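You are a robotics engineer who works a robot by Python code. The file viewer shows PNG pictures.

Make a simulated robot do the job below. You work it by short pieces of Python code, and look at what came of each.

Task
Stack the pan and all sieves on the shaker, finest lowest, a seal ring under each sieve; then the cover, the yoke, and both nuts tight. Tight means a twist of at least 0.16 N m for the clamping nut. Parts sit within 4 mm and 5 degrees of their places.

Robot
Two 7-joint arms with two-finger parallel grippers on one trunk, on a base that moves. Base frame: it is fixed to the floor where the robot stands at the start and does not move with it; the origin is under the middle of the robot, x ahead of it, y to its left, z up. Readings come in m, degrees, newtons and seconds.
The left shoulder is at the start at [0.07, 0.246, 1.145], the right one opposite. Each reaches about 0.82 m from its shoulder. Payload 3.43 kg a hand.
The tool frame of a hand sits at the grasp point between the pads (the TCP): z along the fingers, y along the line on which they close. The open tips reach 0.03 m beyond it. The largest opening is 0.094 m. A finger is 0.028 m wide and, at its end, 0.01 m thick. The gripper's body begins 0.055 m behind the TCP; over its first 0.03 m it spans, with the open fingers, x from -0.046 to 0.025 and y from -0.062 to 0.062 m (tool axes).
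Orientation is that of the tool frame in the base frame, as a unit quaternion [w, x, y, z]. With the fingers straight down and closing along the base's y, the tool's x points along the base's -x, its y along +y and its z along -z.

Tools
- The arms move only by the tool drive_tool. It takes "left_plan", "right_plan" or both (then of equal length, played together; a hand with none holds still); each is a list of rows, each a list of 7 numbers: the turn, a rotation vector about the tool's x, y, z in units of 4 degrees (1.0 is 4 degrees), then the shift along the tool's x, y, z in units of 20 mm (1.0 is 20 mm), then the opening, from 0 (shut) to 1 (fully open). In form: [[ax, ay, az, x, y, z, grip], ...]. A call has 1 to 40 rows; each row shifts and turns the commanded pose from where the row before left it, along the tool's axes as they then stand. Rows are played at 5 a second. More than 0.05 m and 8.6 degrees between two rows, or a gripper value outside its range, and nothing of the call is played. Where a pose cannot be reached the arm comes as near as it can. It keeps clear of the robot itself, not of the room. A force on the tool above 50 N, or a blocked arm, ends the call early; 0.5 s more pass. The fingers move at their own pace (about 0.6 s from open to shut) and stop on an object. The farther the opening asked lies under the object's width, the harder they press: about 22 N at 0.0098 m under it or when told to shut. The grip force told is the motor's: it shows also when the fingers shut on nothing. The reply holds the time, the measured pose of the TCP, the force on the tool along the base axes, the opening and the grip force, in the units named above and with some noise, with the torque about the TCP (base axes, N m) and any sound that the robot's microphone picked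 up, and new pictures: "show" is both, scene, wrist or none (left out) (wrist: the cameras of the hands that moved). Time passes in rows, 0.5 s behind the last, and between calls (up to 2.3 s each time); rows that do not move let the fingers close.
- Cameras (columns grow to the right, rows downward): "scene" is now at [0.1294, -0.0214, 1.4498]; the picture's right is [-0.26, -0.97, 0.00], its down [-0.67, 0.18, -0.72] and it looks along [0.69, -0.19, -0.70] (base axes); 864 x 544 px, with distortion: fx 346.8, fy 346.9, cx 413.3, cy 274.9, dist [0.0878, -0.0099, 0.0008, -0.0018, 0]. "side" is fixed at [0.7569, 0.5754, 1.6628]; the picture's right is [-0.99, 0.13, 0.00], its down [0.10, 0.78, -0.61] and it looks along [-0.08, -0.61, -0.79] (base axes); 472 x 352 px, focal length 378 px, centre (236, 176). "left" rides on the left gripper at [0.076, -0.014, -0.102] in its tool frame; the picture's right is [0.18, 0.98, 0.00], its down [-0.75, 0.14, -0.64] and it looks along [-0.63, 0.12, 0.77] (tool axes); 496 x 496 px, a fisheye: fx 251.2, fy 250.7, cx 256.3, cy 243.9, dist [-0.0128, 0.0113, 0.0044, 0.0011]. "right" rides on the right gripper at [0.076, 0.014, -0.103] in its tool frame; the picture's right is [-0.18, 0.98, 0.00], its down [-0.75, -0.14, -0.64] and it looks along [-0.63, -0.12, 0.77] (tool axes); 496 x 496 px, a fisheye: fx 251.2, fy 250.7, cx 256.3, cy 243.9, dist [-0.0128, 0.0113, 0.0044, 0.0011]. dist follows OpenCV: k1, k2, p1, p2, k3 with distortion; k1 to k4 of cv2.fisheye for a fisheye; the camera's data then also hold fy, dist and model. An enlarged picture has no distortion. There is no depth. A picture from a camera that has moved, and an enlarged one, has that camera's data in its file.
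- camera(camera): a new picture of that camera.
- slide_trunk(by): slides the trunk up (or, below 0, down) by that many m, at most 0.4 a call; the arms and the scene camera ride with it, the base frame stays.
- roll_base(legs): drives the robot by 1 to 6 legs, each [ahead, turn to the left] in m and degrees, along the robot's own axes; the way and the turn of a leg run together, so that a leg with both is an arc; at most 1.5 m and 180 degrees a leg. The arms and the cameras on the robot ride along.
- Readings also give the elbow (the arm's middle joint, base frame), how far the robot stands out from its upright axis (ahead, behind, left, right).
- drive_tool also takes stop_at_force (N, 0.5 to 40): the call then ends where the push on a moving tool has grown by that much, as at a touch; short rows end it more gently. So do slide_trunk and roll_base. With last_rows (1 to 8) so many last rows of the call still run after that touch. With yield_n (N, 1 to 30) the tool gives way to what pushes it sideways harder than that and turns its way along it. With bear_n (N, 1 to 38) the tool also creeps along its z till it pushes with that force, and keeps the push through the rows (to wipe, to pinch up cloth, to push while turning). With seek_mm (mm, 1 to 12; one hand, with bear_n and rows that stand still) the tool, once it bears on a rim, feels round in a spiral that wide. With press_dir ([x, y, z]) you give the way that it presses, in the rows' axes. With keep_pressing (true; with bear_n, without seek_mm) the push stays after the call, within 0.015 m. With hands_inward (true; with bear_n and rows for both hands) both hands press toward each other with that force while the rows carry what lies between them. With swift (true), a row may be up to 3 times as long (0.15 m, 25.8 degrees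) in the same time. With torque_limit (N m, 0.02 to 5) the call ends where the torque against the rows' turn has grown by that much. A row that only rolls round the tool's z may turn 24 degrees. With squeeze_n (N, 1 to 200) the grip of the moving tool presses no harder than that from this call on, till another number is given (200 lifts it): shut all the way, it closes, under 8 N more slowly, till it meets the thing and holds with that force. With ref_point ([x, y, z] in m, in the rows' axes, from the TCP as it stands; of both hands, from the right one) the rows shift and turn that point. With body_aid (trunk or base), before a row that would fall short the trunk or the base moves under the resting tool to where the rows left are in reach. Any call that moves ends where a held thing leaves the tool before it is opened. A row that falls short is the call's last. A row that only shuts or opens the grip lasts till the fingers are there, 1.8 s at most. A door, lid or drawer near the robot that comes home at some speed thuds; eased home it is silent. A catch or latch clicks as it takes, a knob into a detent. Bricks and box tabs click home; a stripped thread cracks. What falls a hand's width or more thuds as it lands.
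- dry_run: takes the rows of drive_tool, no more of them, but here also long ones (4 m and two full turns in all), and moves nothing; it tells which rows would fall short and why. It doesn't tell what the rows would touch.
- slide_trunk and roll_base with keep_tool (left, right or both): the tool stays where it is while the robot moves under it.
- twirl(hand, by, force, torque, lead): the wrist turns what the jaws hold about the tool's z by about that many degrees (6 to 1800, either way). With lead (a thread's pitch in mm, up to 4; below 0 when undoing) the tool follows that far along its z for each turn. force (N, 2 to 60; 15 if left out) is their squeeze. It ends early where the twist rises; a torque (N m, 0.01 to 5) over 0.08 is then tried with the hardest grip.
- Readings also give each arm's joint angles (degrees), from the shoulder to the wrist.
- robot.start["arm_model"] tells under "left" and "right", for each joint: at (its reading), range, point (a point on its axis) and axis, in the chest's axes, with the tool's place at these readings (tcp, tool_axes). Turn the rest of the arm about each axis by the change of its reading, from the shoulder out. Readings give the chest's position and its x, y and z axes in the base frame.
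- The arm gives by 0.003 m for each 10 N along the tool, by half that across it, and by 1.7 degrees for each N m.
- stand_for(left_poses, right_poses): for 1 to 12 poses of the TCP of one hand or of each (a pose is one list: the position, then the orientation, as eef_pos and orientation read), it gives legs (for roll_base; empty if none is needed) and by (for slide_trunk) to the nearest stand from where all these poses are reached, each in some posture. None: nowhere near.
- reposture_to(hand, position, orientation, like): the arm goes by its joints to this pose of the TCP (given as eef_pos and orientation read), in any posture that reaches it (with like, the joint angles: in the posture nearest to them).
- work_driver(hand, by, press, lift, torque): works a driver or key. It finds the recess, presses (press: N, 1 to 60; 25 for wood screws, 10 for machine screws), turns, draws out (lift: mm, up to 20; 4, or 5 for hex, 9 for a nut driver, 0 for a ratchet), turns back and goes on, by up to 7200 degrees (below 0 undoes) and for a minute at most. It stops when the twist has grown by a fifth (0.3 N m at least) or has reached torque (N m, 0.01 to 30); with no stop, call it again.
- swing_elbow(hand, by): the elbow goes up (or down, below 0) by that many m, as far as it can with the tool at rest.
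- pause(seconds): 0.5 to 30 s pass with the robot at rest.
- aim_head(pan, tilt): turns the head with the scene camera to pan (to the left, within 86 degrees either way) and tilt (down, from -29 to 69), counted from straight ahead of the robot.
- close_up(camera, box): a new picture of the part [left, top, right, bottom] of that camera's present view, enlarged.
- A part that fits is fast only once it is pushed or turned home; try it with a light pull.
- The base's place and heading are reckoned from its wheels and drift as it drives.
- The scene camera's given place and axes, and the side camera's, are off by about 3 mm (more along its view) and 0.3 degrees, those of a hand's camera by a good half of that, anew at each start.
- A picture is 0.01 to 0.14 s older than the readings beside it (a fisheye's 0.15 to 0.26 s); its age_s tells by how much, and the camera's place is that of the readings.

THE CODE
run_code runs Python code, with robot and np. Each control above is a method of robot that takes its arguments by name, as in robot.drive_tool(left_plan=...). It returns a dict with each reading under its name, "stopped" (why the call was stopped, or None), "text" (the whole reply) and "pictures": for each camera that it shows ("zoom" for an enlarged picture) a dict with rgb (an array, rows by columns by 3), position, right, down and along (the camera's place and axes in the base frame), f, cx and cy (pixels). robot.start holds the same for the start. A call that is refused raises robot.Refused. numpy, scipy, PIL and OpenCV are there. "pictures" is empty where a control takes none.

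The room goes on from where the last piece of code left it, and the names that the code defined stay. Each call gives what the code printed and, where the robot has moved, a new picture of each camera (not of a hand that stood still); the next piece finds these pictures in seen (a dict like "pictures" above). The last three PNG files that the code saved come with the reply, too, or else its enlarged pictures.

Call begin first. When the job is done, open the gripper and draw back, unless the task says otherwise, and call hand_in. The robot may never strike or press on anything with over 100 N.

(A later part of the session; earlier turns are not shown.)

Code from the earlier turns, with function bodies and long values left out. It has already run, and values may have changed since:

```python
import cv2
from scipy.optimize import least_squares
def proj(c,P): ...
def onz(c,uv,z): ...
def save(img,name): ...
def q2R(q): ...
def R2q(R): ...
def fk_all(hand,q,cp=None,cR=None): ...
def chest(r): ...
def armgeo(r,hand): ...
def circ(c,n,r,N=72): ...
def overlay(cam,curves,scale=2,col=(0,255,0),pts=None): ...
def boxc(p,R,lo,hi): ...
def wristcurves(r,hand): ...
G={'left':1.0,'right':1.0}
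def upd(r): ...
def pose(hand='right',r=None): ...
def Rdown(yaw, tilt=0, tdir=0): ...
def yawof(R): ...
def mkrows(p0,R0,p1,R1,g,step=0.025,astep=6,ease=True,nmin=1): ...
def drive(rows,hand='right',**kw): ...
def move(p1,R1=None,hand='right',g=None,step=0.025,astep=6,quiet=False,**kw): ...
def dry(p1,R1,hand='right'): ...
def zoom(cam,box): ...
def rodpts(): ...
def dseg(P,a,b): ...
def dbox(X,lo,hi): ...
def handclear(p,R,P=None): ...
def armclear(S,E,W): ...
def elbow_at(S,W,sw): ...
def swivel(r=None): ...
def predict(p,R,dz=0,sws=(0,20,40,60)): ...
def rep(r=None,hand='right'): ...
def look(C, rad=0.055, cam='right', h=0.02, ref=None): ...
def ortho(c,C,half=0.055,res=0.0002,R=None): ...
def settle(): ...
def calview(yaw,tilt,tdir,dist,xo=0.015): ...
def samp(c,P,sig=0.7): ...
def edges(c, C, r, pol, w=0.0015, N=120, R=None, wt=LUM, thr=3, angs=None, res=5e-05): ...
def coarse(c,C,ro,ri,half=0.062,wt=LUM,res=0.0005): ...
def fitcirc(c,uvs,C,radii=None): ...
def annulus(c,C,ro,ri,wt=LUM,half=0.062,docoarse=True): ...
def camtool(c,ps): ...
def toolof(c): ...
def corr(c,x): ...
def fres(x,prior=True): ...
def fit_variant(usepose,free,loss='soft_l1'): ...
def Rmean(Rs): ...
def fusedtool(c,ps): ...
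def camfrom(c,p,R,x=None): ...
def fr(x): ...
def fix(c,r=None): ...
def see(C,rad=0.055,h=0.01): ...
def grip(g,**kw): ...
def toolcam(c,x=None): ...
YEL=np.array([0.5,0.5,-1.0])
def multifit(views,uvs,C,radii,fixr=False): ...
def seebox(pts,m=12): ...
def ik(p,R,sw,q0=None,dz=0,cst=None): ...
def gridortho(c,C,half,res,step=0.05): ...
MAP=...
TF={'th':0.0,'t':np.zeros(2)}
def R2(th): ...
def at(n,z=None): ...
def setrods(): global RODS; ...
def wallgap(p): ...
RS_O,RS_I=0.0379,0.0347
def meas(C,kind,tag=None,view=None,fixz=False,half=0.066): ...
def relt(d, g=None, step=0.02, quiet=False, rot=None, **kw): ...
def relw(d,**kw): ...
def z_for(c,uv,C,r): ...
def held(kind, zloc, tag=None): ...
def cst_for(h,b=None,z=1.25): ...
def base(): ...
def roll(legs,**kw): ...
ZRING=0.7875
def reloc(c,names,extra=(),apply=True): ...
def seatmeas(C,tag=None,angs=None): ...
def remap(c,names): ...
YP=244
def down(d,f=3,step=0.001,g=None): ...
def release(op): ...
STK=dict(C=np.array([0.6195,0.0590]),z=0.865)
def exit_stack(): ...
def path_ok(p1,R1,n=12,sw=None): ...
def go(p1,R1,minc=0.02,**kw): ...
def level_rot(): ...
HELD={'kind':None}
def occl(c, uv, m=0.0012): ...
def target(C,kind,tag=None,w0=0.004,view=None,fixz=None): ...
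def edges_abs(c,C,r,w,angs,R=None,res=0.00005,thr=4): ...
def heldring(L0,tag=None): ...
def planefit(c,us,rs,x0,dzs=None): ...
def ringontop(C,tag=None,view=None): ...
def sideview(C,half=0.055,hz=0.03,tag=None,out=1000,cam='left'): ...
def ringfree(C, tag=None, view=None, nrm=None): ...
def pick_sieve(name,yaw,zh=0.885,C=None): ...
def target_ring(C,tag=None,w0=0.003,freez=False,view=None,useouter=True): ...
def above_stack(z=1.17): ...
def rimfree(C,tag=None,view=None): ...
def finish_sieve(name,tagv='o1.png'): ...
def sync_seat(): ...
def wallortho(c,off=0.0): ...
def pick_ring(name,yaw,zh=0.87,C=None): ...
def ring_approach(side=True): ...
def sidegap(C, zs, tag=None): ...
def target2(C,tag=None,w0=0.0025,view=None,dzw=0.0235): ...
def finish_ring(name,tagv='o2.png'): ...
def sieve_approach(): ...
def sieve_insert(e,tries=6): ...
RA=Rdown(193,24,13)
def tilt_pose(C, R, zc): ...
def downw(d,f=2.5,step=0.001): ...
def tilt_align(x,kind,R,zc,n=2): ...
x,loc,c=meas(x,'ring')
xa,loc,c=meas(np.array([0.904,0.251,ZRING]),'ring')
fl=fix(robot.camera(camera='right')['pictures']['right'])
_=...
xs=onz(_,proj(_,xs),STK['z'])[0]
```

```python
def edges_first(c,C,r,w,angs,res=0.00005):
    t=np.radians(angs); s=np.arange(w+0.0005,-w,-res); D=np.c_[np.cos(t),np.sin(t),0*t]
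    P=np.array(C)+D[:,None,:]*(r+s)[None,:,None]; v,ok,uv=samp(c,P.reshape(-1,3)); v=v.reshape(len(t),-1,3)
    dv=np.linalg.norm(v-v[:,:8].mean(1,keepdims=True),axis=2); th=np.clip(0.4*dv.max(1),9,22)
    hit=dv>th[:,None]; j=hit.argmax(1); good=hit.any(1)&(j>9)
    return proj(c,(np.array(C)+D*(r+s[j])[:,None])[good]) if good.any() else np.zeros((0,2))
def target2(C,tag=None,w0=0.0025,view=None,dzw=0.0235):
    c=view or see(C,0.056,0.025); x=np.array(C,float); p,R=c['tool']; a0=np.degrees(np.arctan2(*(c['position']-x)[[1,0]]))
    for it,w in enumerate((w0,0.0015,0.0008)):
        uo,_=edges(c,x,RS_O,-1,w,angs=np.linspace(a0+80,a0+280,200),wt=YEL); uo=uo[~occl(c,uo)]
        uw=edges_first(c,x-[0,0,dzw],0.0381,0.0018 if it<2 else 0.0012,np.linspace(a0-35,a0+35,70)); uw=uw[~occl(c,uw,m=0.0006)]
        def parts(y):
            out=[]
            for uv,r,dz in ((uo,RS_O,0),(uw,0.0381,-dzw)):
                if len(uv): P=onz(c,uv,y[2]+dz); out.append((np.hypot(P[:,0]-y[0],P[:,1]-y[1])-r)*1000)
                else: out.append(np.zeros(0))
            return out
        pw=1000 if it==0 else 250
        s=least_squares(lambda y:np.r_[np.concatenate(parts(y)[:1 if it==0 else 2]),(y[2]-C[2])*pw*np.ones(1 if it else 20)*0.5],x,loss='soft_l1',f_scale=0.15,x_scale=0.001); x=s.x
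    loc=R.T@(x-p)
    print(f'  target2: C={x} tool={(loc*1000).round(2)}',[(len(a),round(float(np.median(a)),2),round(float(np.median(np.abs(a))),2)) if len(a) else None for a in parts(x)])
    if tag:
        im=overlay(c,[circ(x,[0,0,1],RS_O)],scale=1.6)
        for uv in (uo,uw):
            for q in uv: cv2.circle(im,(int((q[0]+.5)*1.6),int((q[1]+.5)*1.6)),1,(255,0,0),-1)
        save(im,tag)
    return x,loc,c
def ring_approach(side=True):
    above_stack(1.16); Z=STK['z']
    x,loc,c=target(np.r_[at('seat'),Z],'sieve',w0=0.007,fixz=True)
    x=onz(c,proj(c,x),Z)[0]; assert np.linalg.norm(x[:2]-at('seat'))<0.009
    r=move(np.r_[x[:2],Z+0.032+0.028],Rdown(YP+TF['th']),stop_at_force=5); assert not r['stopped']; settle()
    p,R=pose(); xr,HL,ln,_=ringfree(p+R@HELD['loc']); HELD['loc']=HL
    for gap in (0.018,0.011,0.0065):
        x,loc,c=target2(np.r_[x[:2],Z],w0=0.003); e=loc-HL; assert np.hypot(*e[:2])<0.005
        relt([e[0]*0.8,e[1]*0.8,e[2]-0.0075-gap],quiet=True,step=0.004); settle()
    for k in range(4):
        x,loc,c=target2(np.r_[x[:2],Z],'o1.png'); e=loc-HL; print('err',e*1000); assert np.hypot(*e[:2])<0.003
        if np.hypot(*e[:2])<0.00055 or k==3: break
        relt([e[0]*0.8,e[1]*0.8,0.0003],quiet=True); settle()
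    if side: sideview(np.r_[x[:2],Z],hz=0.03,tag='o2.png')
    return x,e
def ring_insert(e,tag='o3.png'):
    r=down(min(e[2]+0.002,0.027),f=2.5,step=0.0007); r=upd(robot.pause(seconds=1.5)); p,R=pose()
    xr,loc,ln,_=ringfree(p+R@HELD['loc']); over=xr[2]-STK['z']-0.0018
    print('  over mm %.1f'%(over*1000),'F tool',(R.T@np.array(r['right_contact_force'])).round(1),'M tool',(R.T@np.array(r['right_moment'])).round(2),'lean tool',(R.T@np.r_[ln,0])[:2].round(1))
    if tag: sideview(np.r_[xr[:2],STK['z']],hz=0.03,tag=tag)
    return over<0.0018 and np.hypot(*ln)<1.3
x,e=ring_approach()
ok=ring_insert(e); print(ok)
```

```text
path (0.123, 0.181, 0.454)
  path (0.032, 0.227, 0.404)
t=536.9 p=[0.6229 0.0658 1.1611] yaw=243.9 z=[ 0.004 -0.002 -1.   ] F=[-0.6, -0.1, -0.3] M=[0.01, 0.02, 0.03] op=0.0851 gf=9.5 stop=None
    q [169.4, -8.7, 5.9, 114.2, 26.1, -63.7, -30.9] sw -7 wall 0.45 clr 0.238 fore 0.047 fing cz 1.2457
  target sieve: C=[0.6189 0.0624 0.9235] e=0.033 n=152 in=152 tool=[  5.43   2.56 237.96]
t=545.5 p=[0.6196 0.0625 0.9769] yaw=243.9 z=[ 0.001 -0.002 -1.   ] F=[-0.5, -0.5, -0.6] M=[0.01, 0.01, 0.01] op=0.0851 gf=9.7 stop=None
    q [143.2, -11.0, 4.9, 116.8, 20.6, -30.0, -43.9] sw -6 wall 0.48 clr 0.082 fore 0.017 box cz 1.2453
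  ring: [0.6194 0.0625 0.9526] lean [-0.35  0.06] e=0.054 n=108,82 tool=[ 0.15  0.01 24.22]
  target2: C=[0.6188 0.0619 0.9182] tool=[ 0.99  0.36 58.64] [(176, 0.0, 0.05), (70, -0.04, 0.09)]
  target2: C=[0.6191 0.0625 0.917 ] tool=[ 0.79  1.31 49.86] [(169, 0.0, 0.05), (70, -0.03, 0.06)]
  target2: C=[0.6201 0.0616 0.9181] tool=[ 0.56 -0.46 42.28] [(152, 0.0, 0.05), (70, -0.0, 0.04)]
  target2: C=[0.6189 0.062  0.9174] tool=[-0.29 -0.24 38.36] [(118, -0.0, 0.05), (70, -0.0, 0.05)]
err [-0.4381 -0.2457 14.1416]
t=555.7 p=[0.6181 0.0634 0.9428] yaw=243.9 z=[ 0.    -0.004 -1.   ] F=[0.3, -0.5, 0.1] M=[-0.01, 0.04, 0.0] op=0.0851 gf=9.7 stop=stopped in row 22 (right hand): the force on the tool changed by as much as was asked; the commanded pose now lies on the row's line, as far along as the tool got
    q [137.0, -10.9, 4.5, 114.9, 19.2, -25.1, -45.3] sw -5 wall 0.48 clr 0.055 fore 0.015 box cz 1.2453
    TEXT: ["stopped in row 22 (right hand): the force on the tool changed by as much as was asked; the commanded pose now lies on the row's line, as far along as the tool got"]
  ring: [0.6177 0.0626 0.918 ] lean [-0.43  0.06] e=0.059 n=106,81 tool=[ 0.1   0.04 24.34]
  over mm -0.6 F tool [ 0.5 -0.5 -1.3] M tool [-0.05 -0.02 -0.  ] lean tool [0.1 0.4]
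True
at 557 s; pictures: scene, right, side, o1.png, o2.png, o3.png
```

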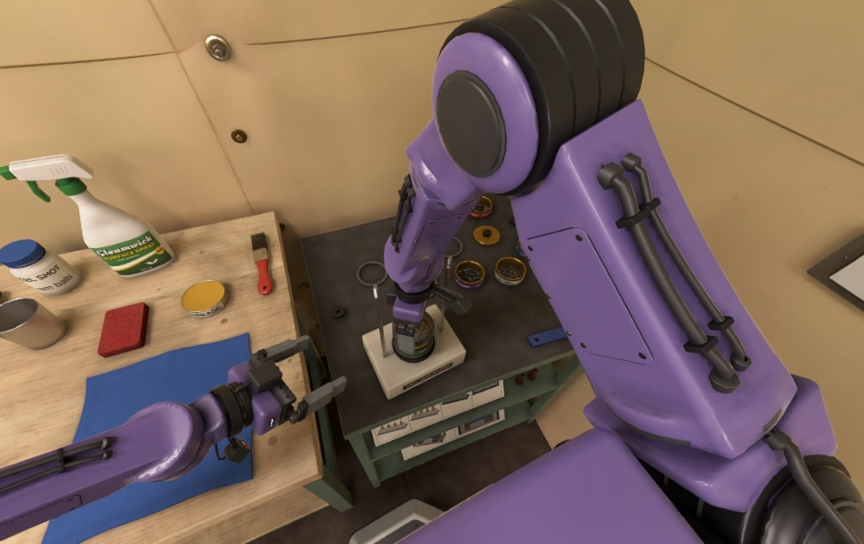

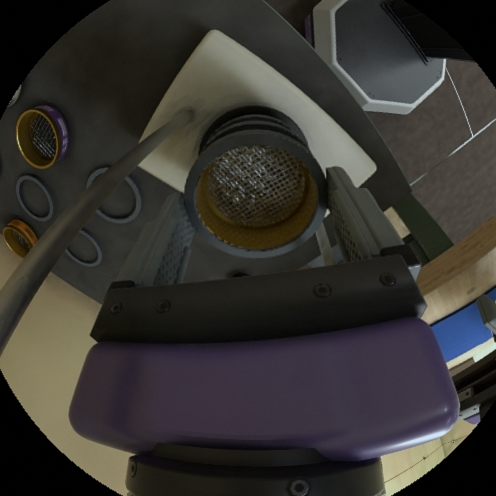

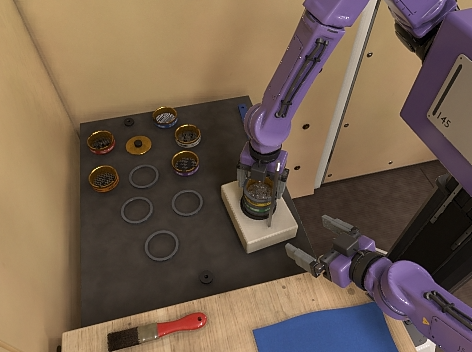

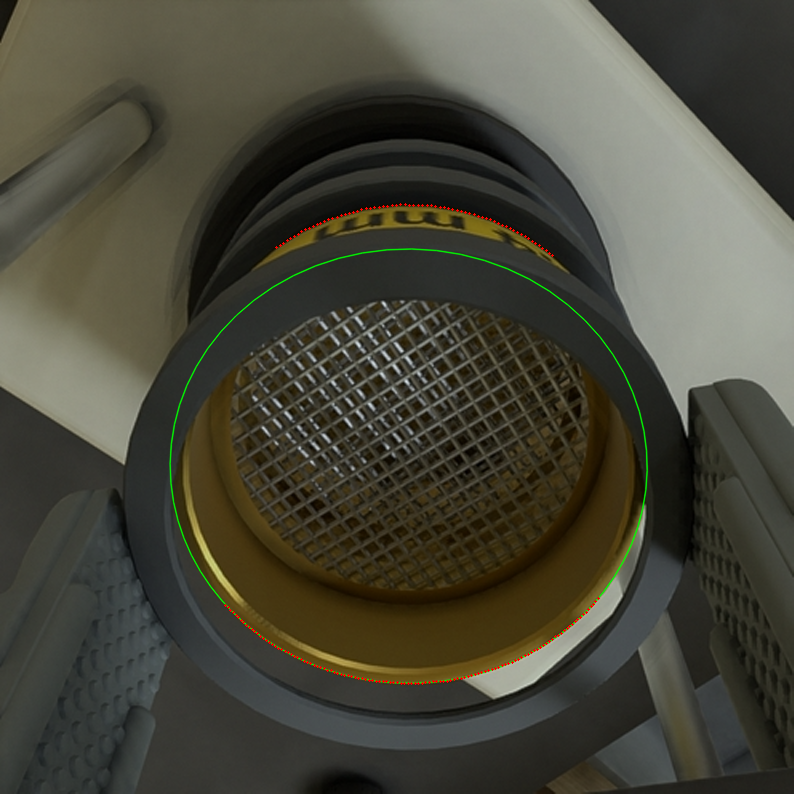

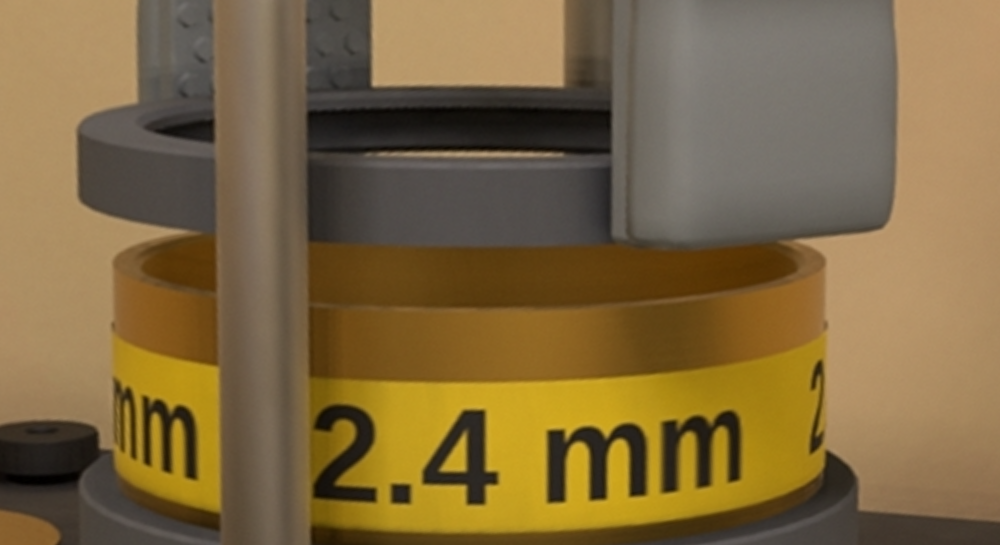

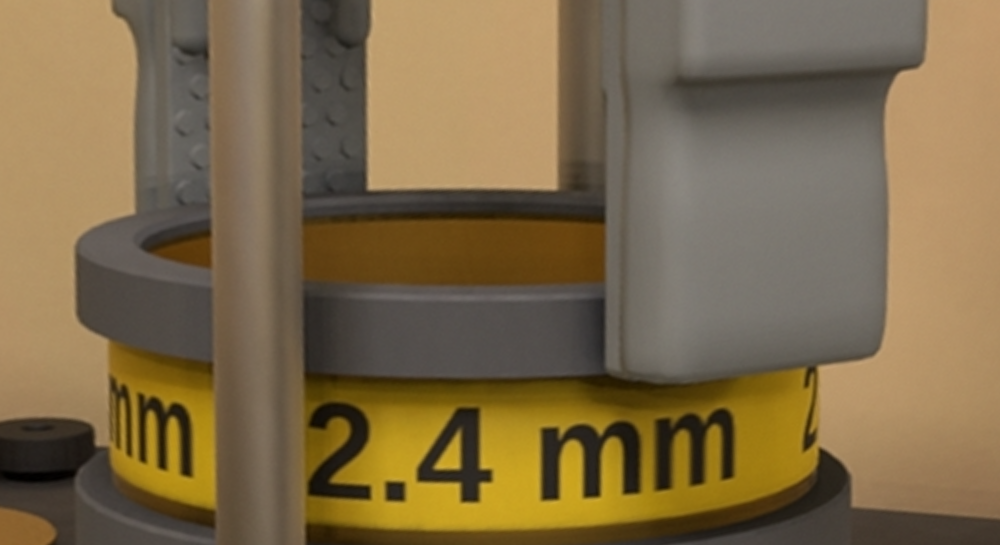

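```python
finish_ring('ring3',None); exit_stack()
go([0.70,0.02,1.16],Rdown(235),g=1.0)
p,R=pose('left'); h=R[:,2].copy(); h[2]=0; h/=np.linalg.norm(h)
pl2=p-h*0.08+[0,0,0.04]; print(dry(pl2,R,'left'))
r=move(pl2,R,hand='left',quiet=True); print(r['left_eef_pos'],r['left_elbow'])
roll([[0,84]])
```

```text
t=558.4 p=[0.6203 0.0628 0.9431] yaw=243.2 z=[ 0.004 -0.002 -1.   ] F=[-0.2, 0.1, -1.2] M=[-0.03, 0.0, 0.02] op=0.0938 gf=0.0 stop=None
    q [136.9, -11.0, 4.4, 114.8, 19.4, -25.2, -44.9] sw -5 wall 0.48 clr 0.055 fore 0.017 box cz 1.2453
  ring: [0.619  0.0623 0.9188] lean [-0.46 -0.33] e=0.051 n=149,77 tool=[-0.02  0.27 59.35]
  ring top over rim mm 1.9839274167131604
t=568.7 p=[0.6203 0.0615 1.1553] yaw=243.8 z=[-0.006  0.001 -1.   ] F=[0.6, 0.2, 0.2] M=[0.01, -0.01, -0.05] op=0.0938 gf=0.0 stop=None
    q [169.2, -7.5, 6.0, 115.2, 24.8, -62.9, -30.7] sw -7 wall 0.45 clr 0.233 fore 0.043 fing cz 1.2455
  path (0.043, 0.223, 0.397)
t=570.4 p=[0.7004 0.0207 1.1592] yaw=235.2 z=[ 0.003 -0.001 -1.   ] F=[0.4, -0.5, -0.2] M=[0.0, 0.01, 0.0] op=0.0938 gf=0.1 stop=None
    q [157.6, -4.5, -3.4, 100.0, 25.0, -68.1, -28.0] sw -6 wall 0.44 clr 0.223 fore 0.05 fing cz 1.2454
every row is in reach
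[0.4952, 0.3194, 1.0279] [0.2066, 0.6849, 1.2645]
t=576.2 p=[0.3236 0.6796 1.1574] yaw=320.1 z=[ 0.003  0.001 -1.   ] F=[0.3, -0.2, 0.4] M=[0.0, -0.03, -0.02] op=0.0938 gf=0.0 stop=None
    q [157.7, -4.6, -3.3, 100.1, 24.9, -67.9, -28.0] sw -6 wall 0.85 clr 0.226 upper 0.524 cam cz 1.2454
    base [0.1502, 0.1409, 98.0] [0.559, 0.272, 0.59, 0.309]
at 576 s; pictures: scene, right, left, side, 644_zoom.png
```

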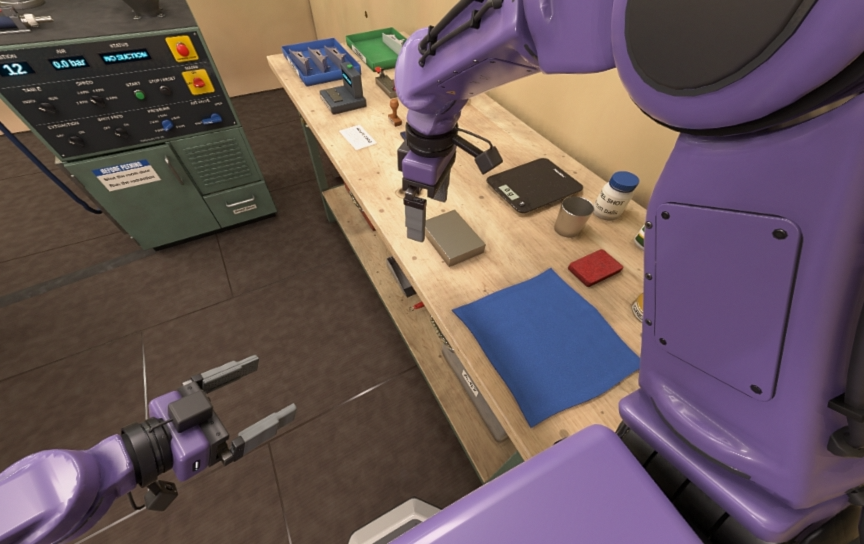

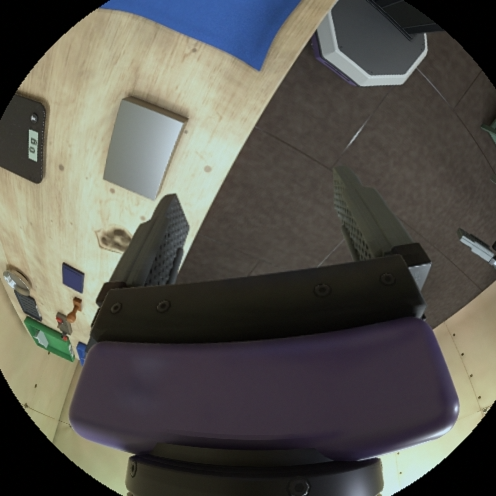

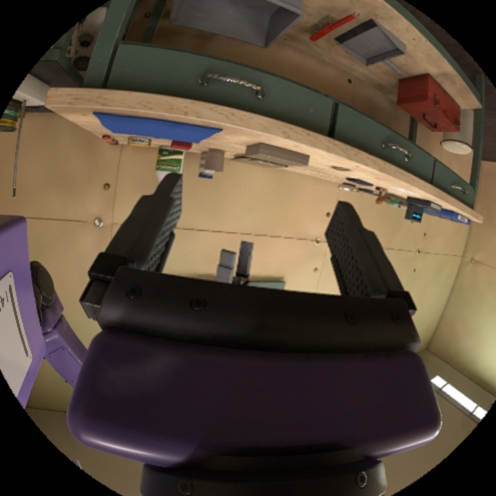

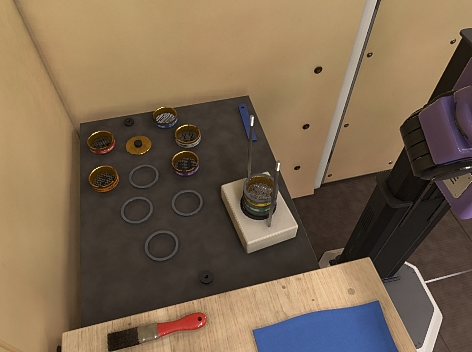

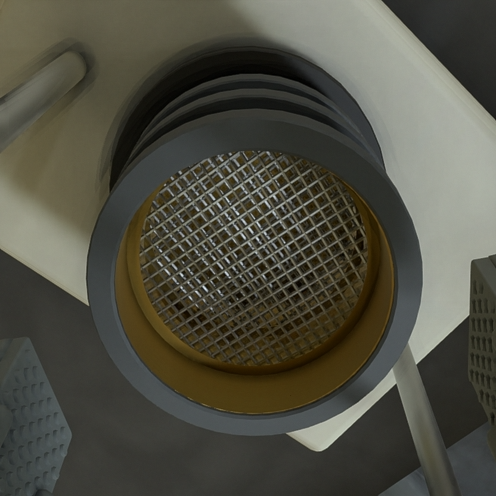

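```python
roll([[-0.19,0],[0,-58]]); settle()
upd(robot.aim_head(pan=-25,tilt=52))
fl=fix(robot.camera(camera='right')['pictures']['right'])
save(gridortho(fl,[0.8,-0.05,0.787],0.42,0.0008),'o1.png')
reloc(fl,['D','E','purple','white'])
```

```text
t=580.5 p=[0.7238 0.0969 1.159 ] yaw=262.0 z=[ 0.003 -0.    -1.   ] F=[0.6, -0.2, 0.7] M=[-0.04, -0.01, 0.0] op=0.0938 gf=0.0 stop=None
    q [157.7, -4.5, -3.3, 100.2, 24.9, -67.8, -28.0] sw -6 wall 0.37 clr 0.234 fore 0.067 fing cz 1.2444
    base [0.1734, -0.0388, 40.4] [0.558, 0.272, 0.59, 0.309]
  reloc [0.6422 0.0049 0.003 ] {'D': [-0.2, 0.4], 'E': [-0.4, -0.1], 'purple': [3.0, -0.1], 'white': [-13.2, -16.3]}
at 582 s; pictures: scene, right, left, side, o1.png
```

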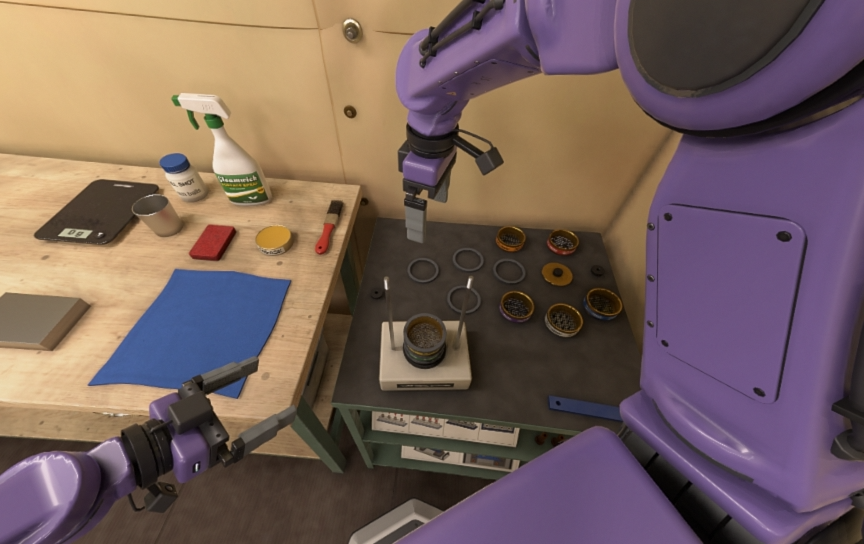

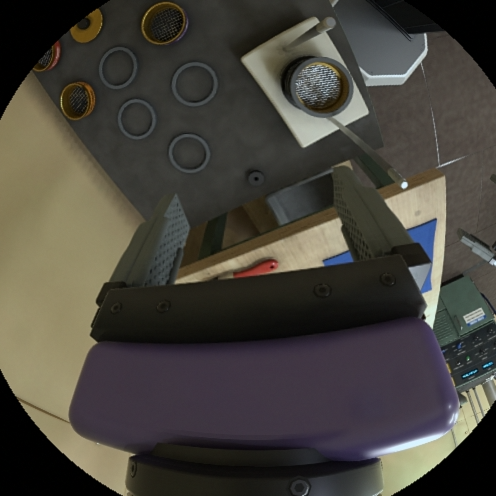

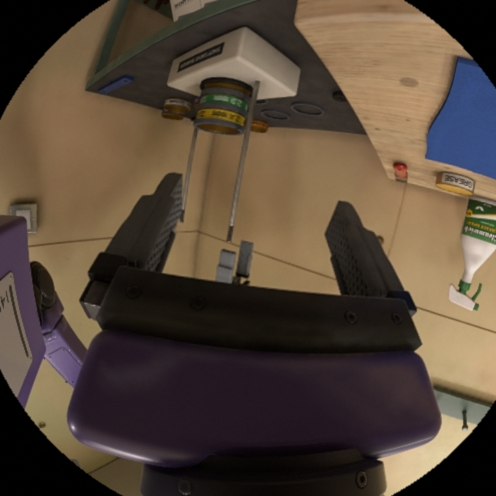

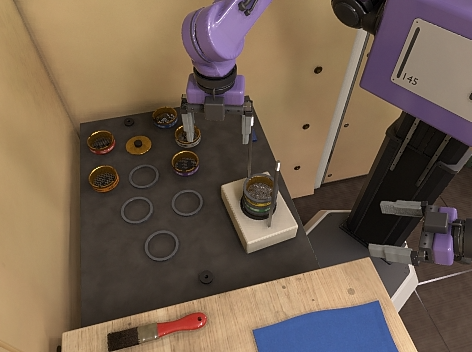

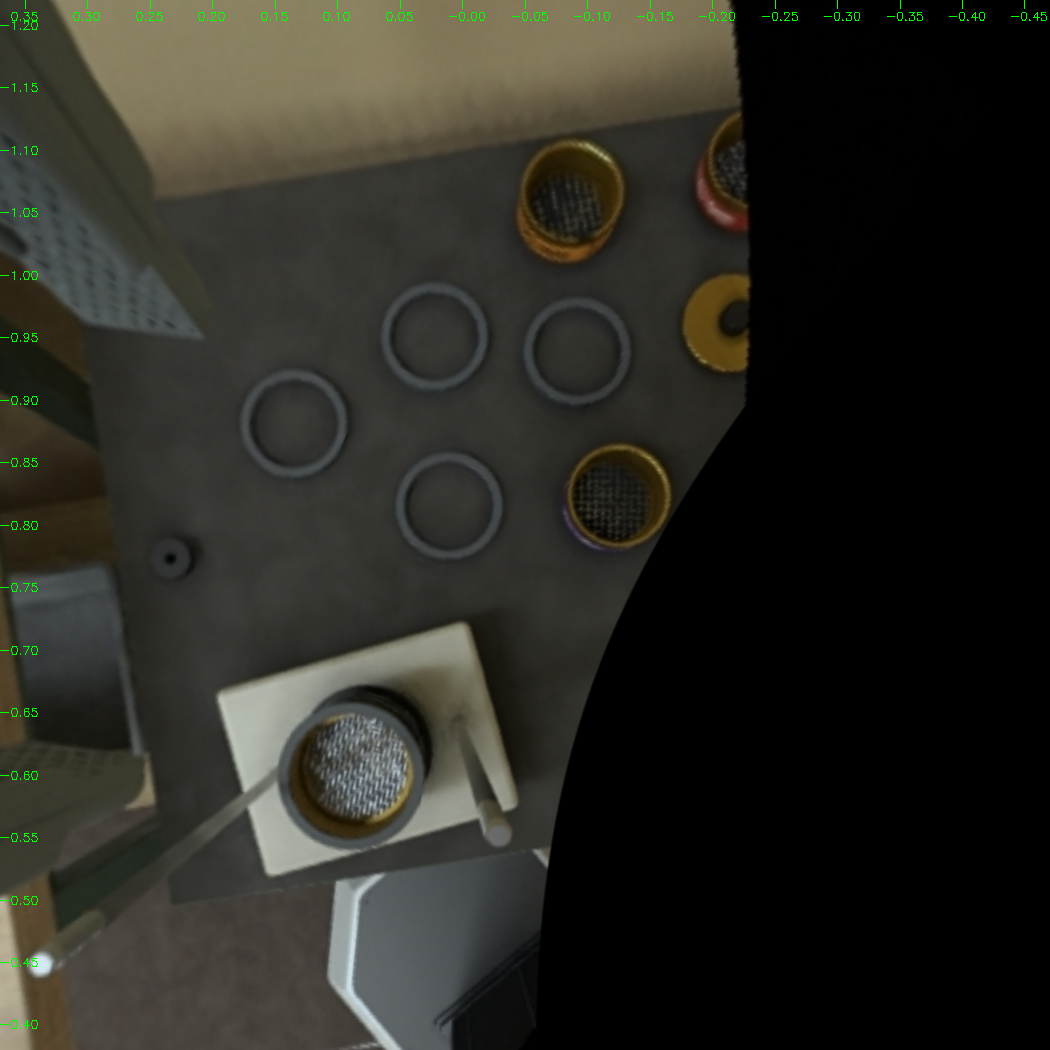

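```python
xr,loc,ln,c=ringfree(np.r_[at('seat'),STK['z']])
reloc(fl,['B','C','D','E'],extra=[('seat',onz(c,proj(c,xr),STK['z'])[0])])
print(dry(at('seat',1.17),Rdown(245)))
for z in (0.96,1.17):
    for sw in (-10,10,30):
        print(z,sw,ik(at('seat',z),Rdown(245),sw),predict(at('seat',z),Rdown(245),sws=(sw,)))
for n in ('blue','white','purple','B','C','D','E','cover','nut1','nut2','orange','red','yoke'): print(n,predict(at(n,0.812),Rdown(200),sws=(0,20)))
```

```text
ring: [0.6275 0.0719 0.9232] lean [0.35 0.21] e=0.044 n=143,74 tool=[ 38.21  92.39 234.82]
  reloc [0.8105 0.0045 0.0005] {'B': [-0.3, 0.0], 'C': [0.5, 0.2], 'D': [-0.5, -0.2], 'E': [-0.7, 0.2], 'seat': [3.0, -0.2]}
every row is in reach
0.96 -10 [142. -13.   1. 120.  32. -26. -33.] ['reach 0.364', (np.float64(0.018), 'box'), (-10, (np.float64(0.064), 'fore'))]
0.96 10 [140.   5.   9. 120. -19. -26.  10.] ['reach 0.364', (np.float64(0.018), 'box'), (10, (np.float64(0.058), 'fore'))]
0.96 30 [136.  23.  19. 120. -50. -39.  39.] ['reach 0.364', (np.float64(0.018), 'box'), (30, (np.float64(0.048), 'fore'))]
1.17 -10 [175. -10.   3. 119.  29. -65. -10.] ['reach 0.370', (np.float64(0.054), 'fing'), (-10, (np.float64(0.242), 'fore'))]
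1.17 10 [172.   8.  11. 119.   6. -65.  10.] ['reach 0.370', (np.float64(0.054), 'fing'), (10, (np.float64(0.239), 'fore'))]
1.17 30 [167.  26.  21. 119. -13. -73.  29.] ['reach 0.370', (np.float64(0.054), 'fing'), (30, (np.float64(0.233), 'fore'))]
blue ['reach 0.565', (np.float64(0.334), 'body'), (0, (np.float64(0.231), 'elbow')), (20, (np.float64(0.256), 'upper'))]
white ['reach 0.484', (np.float64(0.212), 'body'), (0, (np.float64(0.197), 'fore')), (20, (np.float64(0.22), 'fore'))]
purple ['reach 0.497', (np.float64(0.138), 'cam'), (0, (np.float64(0.122), 'fore')), (20, (np.float64(0.143), 'fore'))]
B ['reach 0.633', (np.float64(0.153), 'cam')]
C ['reach 0.645', (np.float64(0.188), 'cam')]
D ['reach 0.526', (np.float64(0.051), 'cam'), (0, (np.float64(0.05), 'fore')), (20, (np.float64(0.066), 'fore'))]
E ['reach 0.606', (np.float64(0.202), 'cam'), (0, (np.float64(0.099), 'elbow')), (20, (np.float64(0.119), 'elbow'))]
cover ['reach 0.618', (np.float64(0.297), 'cam'), (0, (np.float64(0.142), 'elbow')), (20, (np.float64(0.158), 'elbow'))]
nut1 ['reach 0.616', (np.float64(0.079), 'cam'), (0, (np.float64(0.003), 'fore')), (20, (np.float64(0.014), 'fore'))]
nut2 ['reach 0.666', (np.float64(0.399), 'cam')]
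orange ['reach 0.711', (np.float64(0.305), 'cam')]
red ['reach 0.725', (np.float64(0.386), 'cam')]
yoke ['reach 0.347', (np.float64(0.225), 'body'), (0, (np.float64(0.243), 'fore')), (20, (np.float64(0.255), 'fore'))]
at 582 s; pictures: scene, side, 657_zoom.png
```

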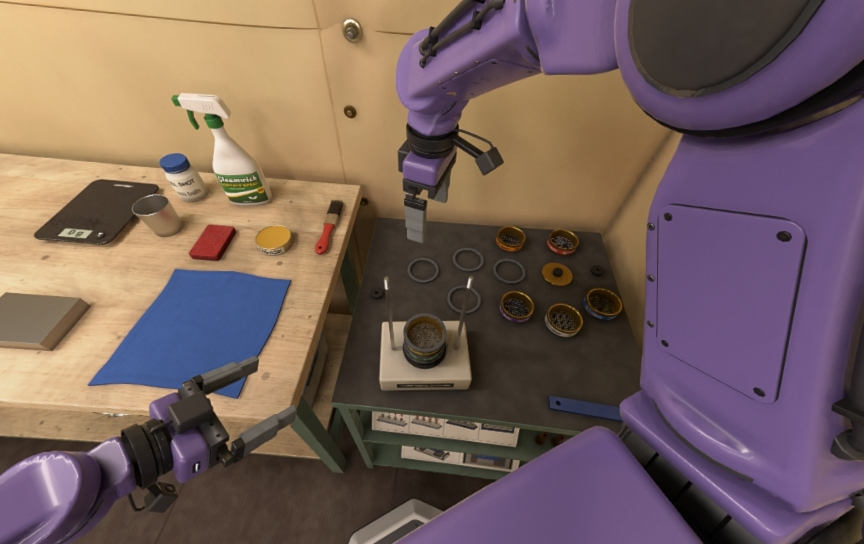

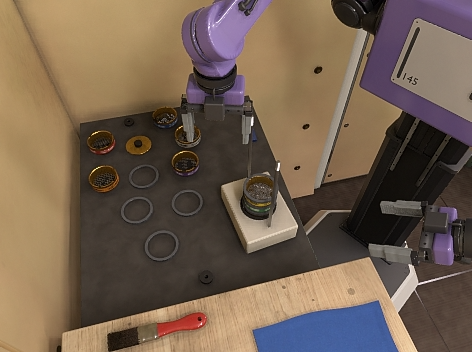

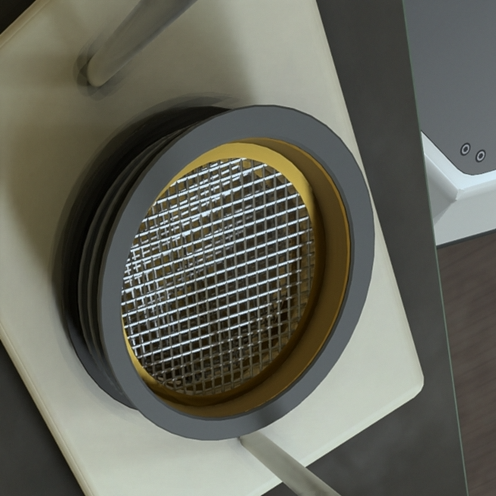

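```python
MAP['seat']=tuple(R2(-TF['th'])@(onz(c,proj(c,xr),STK['z'])[0][:2]-TF['t'])); print(MAP['seat'])
go([0.76,0.0,1.15],Rdown(230),g=1.0)
roll([[0,-7]],keep_tool='right'); settle()
fl=fix(robot.camera(camera='right')['pictures']['right'])
reloc(fl,['C','D','E'])
go([0.80,-0.20,1.02],Rdown(160)); go(at('blue',0.95)+[-0.01,0.03,0],Rdown(108))
HL=pick_sieve('blue',102)
```

```text
(np.float64(0.6230056076974815), np.float64(0.0632287354405932))
  path (0.059, 0.222, 0.292)
t=584.2 p=[0.7604 0.0004 1.1491] yaw=230.1 z=[ 0.002  0.005 -1.   ] F=[-0.4, 0.0, 0.5] M=[-0.02, -0.01, -0.01] op=0.0938 gf=0.0 stop=None
    q [159.7, -2.5, -17.6, 106.5, 27.9, -64.4, -14.1] sw -9 wall 0.35 clr 0.225 fore 0.061 fing cz 1.2444
t=586.2 p=[ 0.7601 -0.0038  1.1499] yaw=229.8 z=[ 0.001 -0.002 -1.   ] F=[0.0, -0.5, 1.1] M=[0.0, 0.04, 0.01] op=0.0938 gf=0.0 stop=None
    q [155.1, -6.4, -10.7, 99.2, 30.5, -67.6, -11.9] sw -11 wall 0.34 clr 0.224 fore 0.06 fing cz 1.2448
    base [0.1782, -0.0383, 32.8] [0.559, 0.272, 0.59, 0.348]
  reloc [ 0.8497  0.0042 -0.0053] {'C': [1.2, 0.4], 'D': [-0.8, -0.2], 'E': [-0.2, -0.1]}
  path (0.062, 0.195, 0.229)
t=590.3 p=[ 0.7993 -0.2008  1.0193] yaw=160.0 z=[-0.    -0.002 -1.   ] F=[-0.5, -0.2, 0.3] M=[0.0, -0.03, -0.01] op=0.0938 gf=0.0 stop=None
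    q [138.7, 5.1, -34.5, 104.5, 41.1, -48.1, 13.3] sw -19 wall 0.31 clr 0.216 fore 0.144 cam cz 1.2446
  path (0.144, 0.204, 0.197)
t=593.0 p=[ 0.8738 -0.2961  0.9514] yaw=108.0 z=[ 0.005  0.006 -1.   ] F=[0.2, -1.0, -0.1] M=[0.04, 0.01, 0.0] op=0.0938 gf=0.1 stop=None
    q [117.5, 19.0, -41.5, 79.2, 55.2, -56.1, 54.1] sw -29 wall 0.26 clr 0.222 elbow 0.27 cam cz 1.2439
  path (0.27, 0.169, 0.197)
t=594.6 p=[ 0.882  -0.3265  0.8851] yaw=102.0 z=[-0.008 -0.004 -1.   ] F=[0.5, 0.4, -0.1] M=[-0.01, 0.0, 0.05] op=0.0938 gf=0.1 stop=None
    q [105.7, 26.6, -37.3, 68.0, 56.2, -54.6, 58.4] sw -31 wall 0.23 clr 0.192 elbow 0.303 cam cz 1.2439
  meas sieve: C=[ 0.8819 -0.3214  0.8133] (at given z [ 0.8819 -0.3216], r 38.16 34.90) e=0.059/0.049 n=225 tool=[ 5.8   1.17 72.33]
  meas sieve: C=[ 0.8814 -0.3222  0.8114] (at given z [ 0.8814 -0.3209], r 37.47 34.25) e=0.075/0.052 n=204 tool=[ 0.09  0.   41.06]
  meas sieve: C=[ 0.8815 -0.3216  0.811 ] (at given z [ 0.8815 -0.321 ], r 37.91 34.59) e=0.092/0.060 n=204 tool=[ 0.73  0.01 18.06]
t=601.7 p=[ 0.8813 -0.3216  0.829 ] yaw=102.0 z=[-0.004 -0.002 -1.   ] F=[-0.2, -0.3, 0.0] M=[0.0, -0.04, -0.01] op=0.0774 gf=13.0 stop=None
    q [95.8, 28.8, -31.5, 60.5, 56.6, -51.7, 59.0] sw -31 wall 0.22 clr 0.171 elbow 0.298 cam cz 1.2439
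  held sieve: level fit [ 0.63  0.05 18.04] e=0.066 n=198; free fit [ 0.64 -0.05 18.06] lean x,y [ 0.08 -0.39] e=0.043
at 604 s; pictures: scene, right, left, side, o1.png
```

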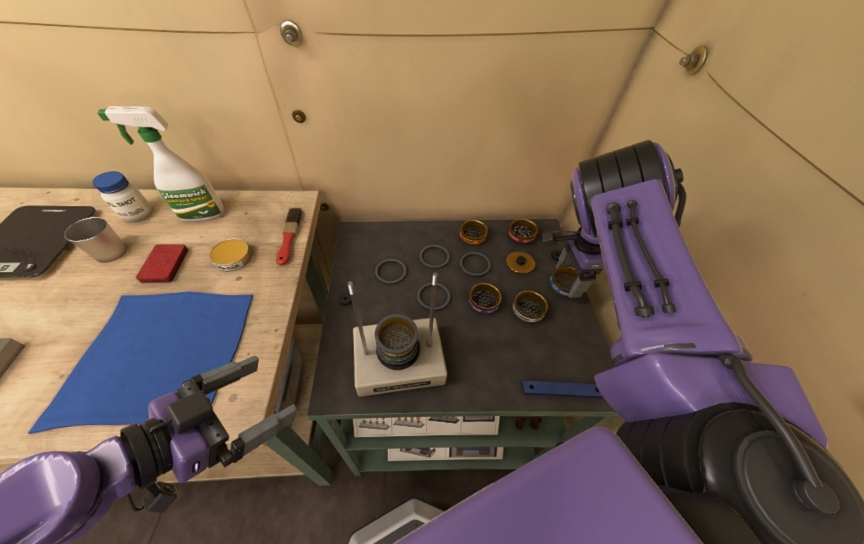

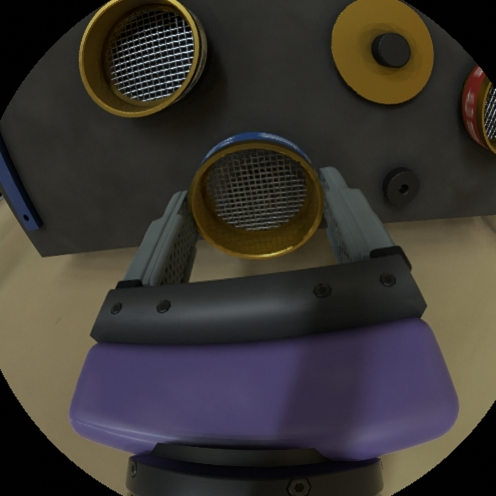

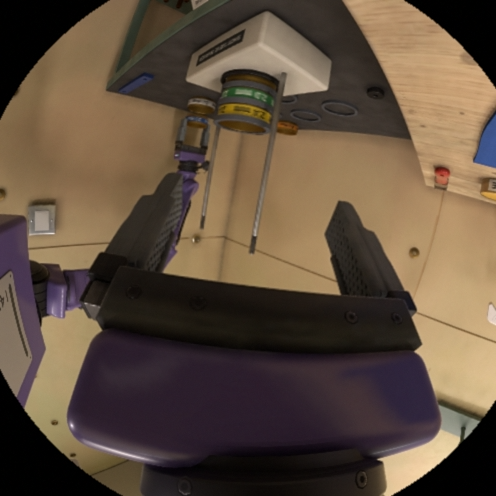

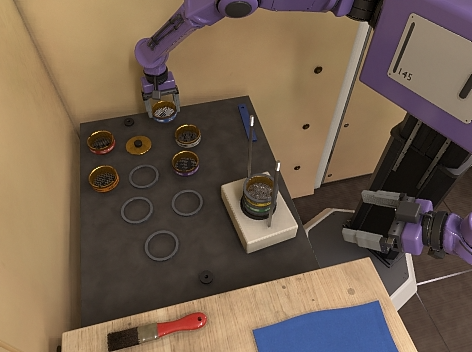

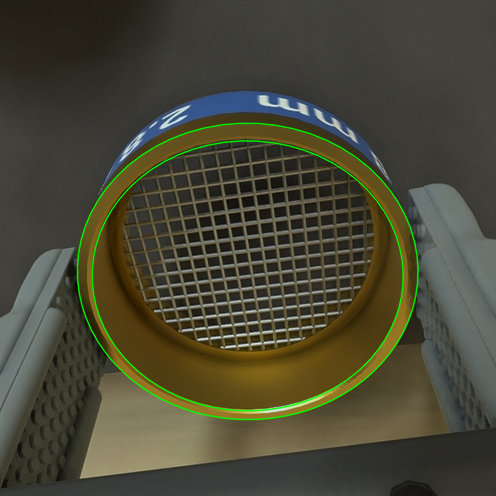

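```python
go([0.875,-0.30,0.93],Rdown(106),quiet=True)
go([0.80,-0.16,1.02],Rdown(165))
upd(robot.swing_elbow(hand='right',by=0.03)); rep()
go([0.76,-0.04,1.14],Rdown(235))
STK['z']=0.9185
x,e=sieve_approach()
ok=sieve_insert(e); print(ok)
sideview(np.r_[x[:2],STK['z']+0.005],hz=0.04,tag='o2.png');
```

```text
path (0.275, 0.155, 0.196)
  path (0.113, 0.172, 0.224)
t=608.5 p=[ 0.8003 -0.16    1.0183] yaw=165.2 z=[-0.005 -0.005 -1.   ] F=[0.0, -0.7, -0.6] M=[0.03, 0.0, -0.05] op=0.0774 gf=12.4 stop=None
    q [137.5, 1.8, -30.4, 103.4, 41.3, -48.6, 13.8] sw -19 wall 0.33 clr 0.189 fore 0.113 cam cz 1.245
t=609.3 p=[ 0.8006 -0.1605  1.0182] yaw=165.1 z=[-0.005 -0.005 -1.   ] F=[-0.3, 0.1, -0.9] M=[-0.03, -0.02, 0.01] op=0.0774 gf=13.4 stop=None
    q [139.2, 4.9, -28.2, 103.4, 34.8, -47.0, 17.7] sw -14 wall 0.31 clr 0.192 fore 0.114 cam cz 1.2451
    TEXT: ['right hand out of reach, approached as far as the arm can: row 1']
  path (0.055, 0.184, 0.263)
t=612.7 p=[ 0.7604 -0.0422  1.1404] yaw=235.0 z=[ 0.003  0.006 -1.   ] F=[0.2, 0.2, -0.6] M=[0.01, -0.05, 0.02] op=0.0774 gf=13.1 stop=None
    q [158.3, 2.8, -9.3, 104.1, 18.3, -62.9, -15.7] sw -1 wall 0.30 clr 0.223 fore 0.056 fing cz 1.2451
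  path (0.056, 0.22, 0.253)
  path (0.044, 0.233, 0.253)
t=615.8 p=[0.6274 0.0688 1.1706] yaw=244.7 z=[-0.003 -0.002 -1.   ] F=[0.2, -0.5, -0.7] M=[0.01, -0.02, 0.01] op=0.0774 gf=13.2 stop=None
    q [169.4, -4.3, 13.6, 112.9, 19.7, -65.6, -0.8] sw -2 wall 0.32 clr 0.241 fore 0.053 fing cz 1.2453
  target ring: C=[0.6264 0.0696 0.9185] tool=[ -0.36   0.46 251.89] [(170, 0.1, 0.14), (39, 0.39, 0.39), (88, 0.02, 0.09)]
t=623.8 p=[0.6256 0.0687 0.998 ] yaw=245.1 z=[ 0.007 -0.003 -1.   ] F=[1.2, -0.3, -1.0] M=[-0.02, -0.02, 0.0] op=0.0774 gf=13.1 stop=None
    q [146.3, -9.6, 11.7, 116.2, 10.6, -33.3, -10.4] sw -2 wall 0.39 clr 0.093 fore 0.013 box cz 1.2453
  target ring: C=[0.6256 0.069  0.9185] tool=[ 0.07  0.03 78.51] [(85, -0.01, 0.05), (6, 0.06, 0.08), (95, -0.11, 0.11)]
  target ring: C=[0.6262 0.0695 0.9185] tool=[ 0.72  0.83 70.01] [(73, -0.0, 0.05), (9, 0.05, 0.05), (94, -0.05, 0.1)]
  target ring: C=[0.6256 0.0693 0.9185] tool=[ 0.03  0.5  61.55] [(22, 0.0, 0.1), (5, -0.04, 0.04), (96, -0.11, 0.11)]
  target ring: C=[0.6264 0.0692 0.9185] tool=[ 0.05  0.05 57.62] [None, (4, -0.12, 0.12), (95, 0.0, 0.05)]
err [-0.587 -0.003 39.574]
  target ring: C=[0.6261 0.0701 0.9185] tool=[ 0.22  0.09 57.6 ] [None, (5, -0.09, 0.09), (98, 0.0, 0.05)]
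err [-0.4156  0.0399 39.5575]
  target ring: C=[0.6262 0.0693 0.9185] tool=[ 1.35 -0.37 57.1 ] [(33, 0.05, 0.1), (9, -0.06, 0.06), (98, -0.01, 0.05)]
err [ 0.7136 -0.4259 39.0587]
t=637.6 p=[0.6258 0.0695 0.9605] yaw=245.1 z=[ 0.006 -0.001 -1.   ] F=[1.6, -0.2, 0.8] M=[0.05, -0.06, 0.04] op=0.0774 gf=13.2 stop=stopped in row 27 (right hand): the force on the tool changed by as much as was asked; the commanded pose now lies on the row's line, as far along as the tool got
    q [139.9, -10.8, 10.8, 114.6, 9.0, -27.8, -11.8] sw -1 wall 0.40 clr 0.063 fore 0.013 box cz 1.2453
    TEXT: ["stopped in row 27 (right hand): the force on the tool changed by as much as was asked; the commanded pose now lies on the row's line, as far along as the tool got"]
  over mm -0.2 F tool [-0.3 -1.3 -1.1] M tool [-0.02  0.01 -0.03]
True
at 639 s; pictures: scene, right, side, o1.png, o2.png
```

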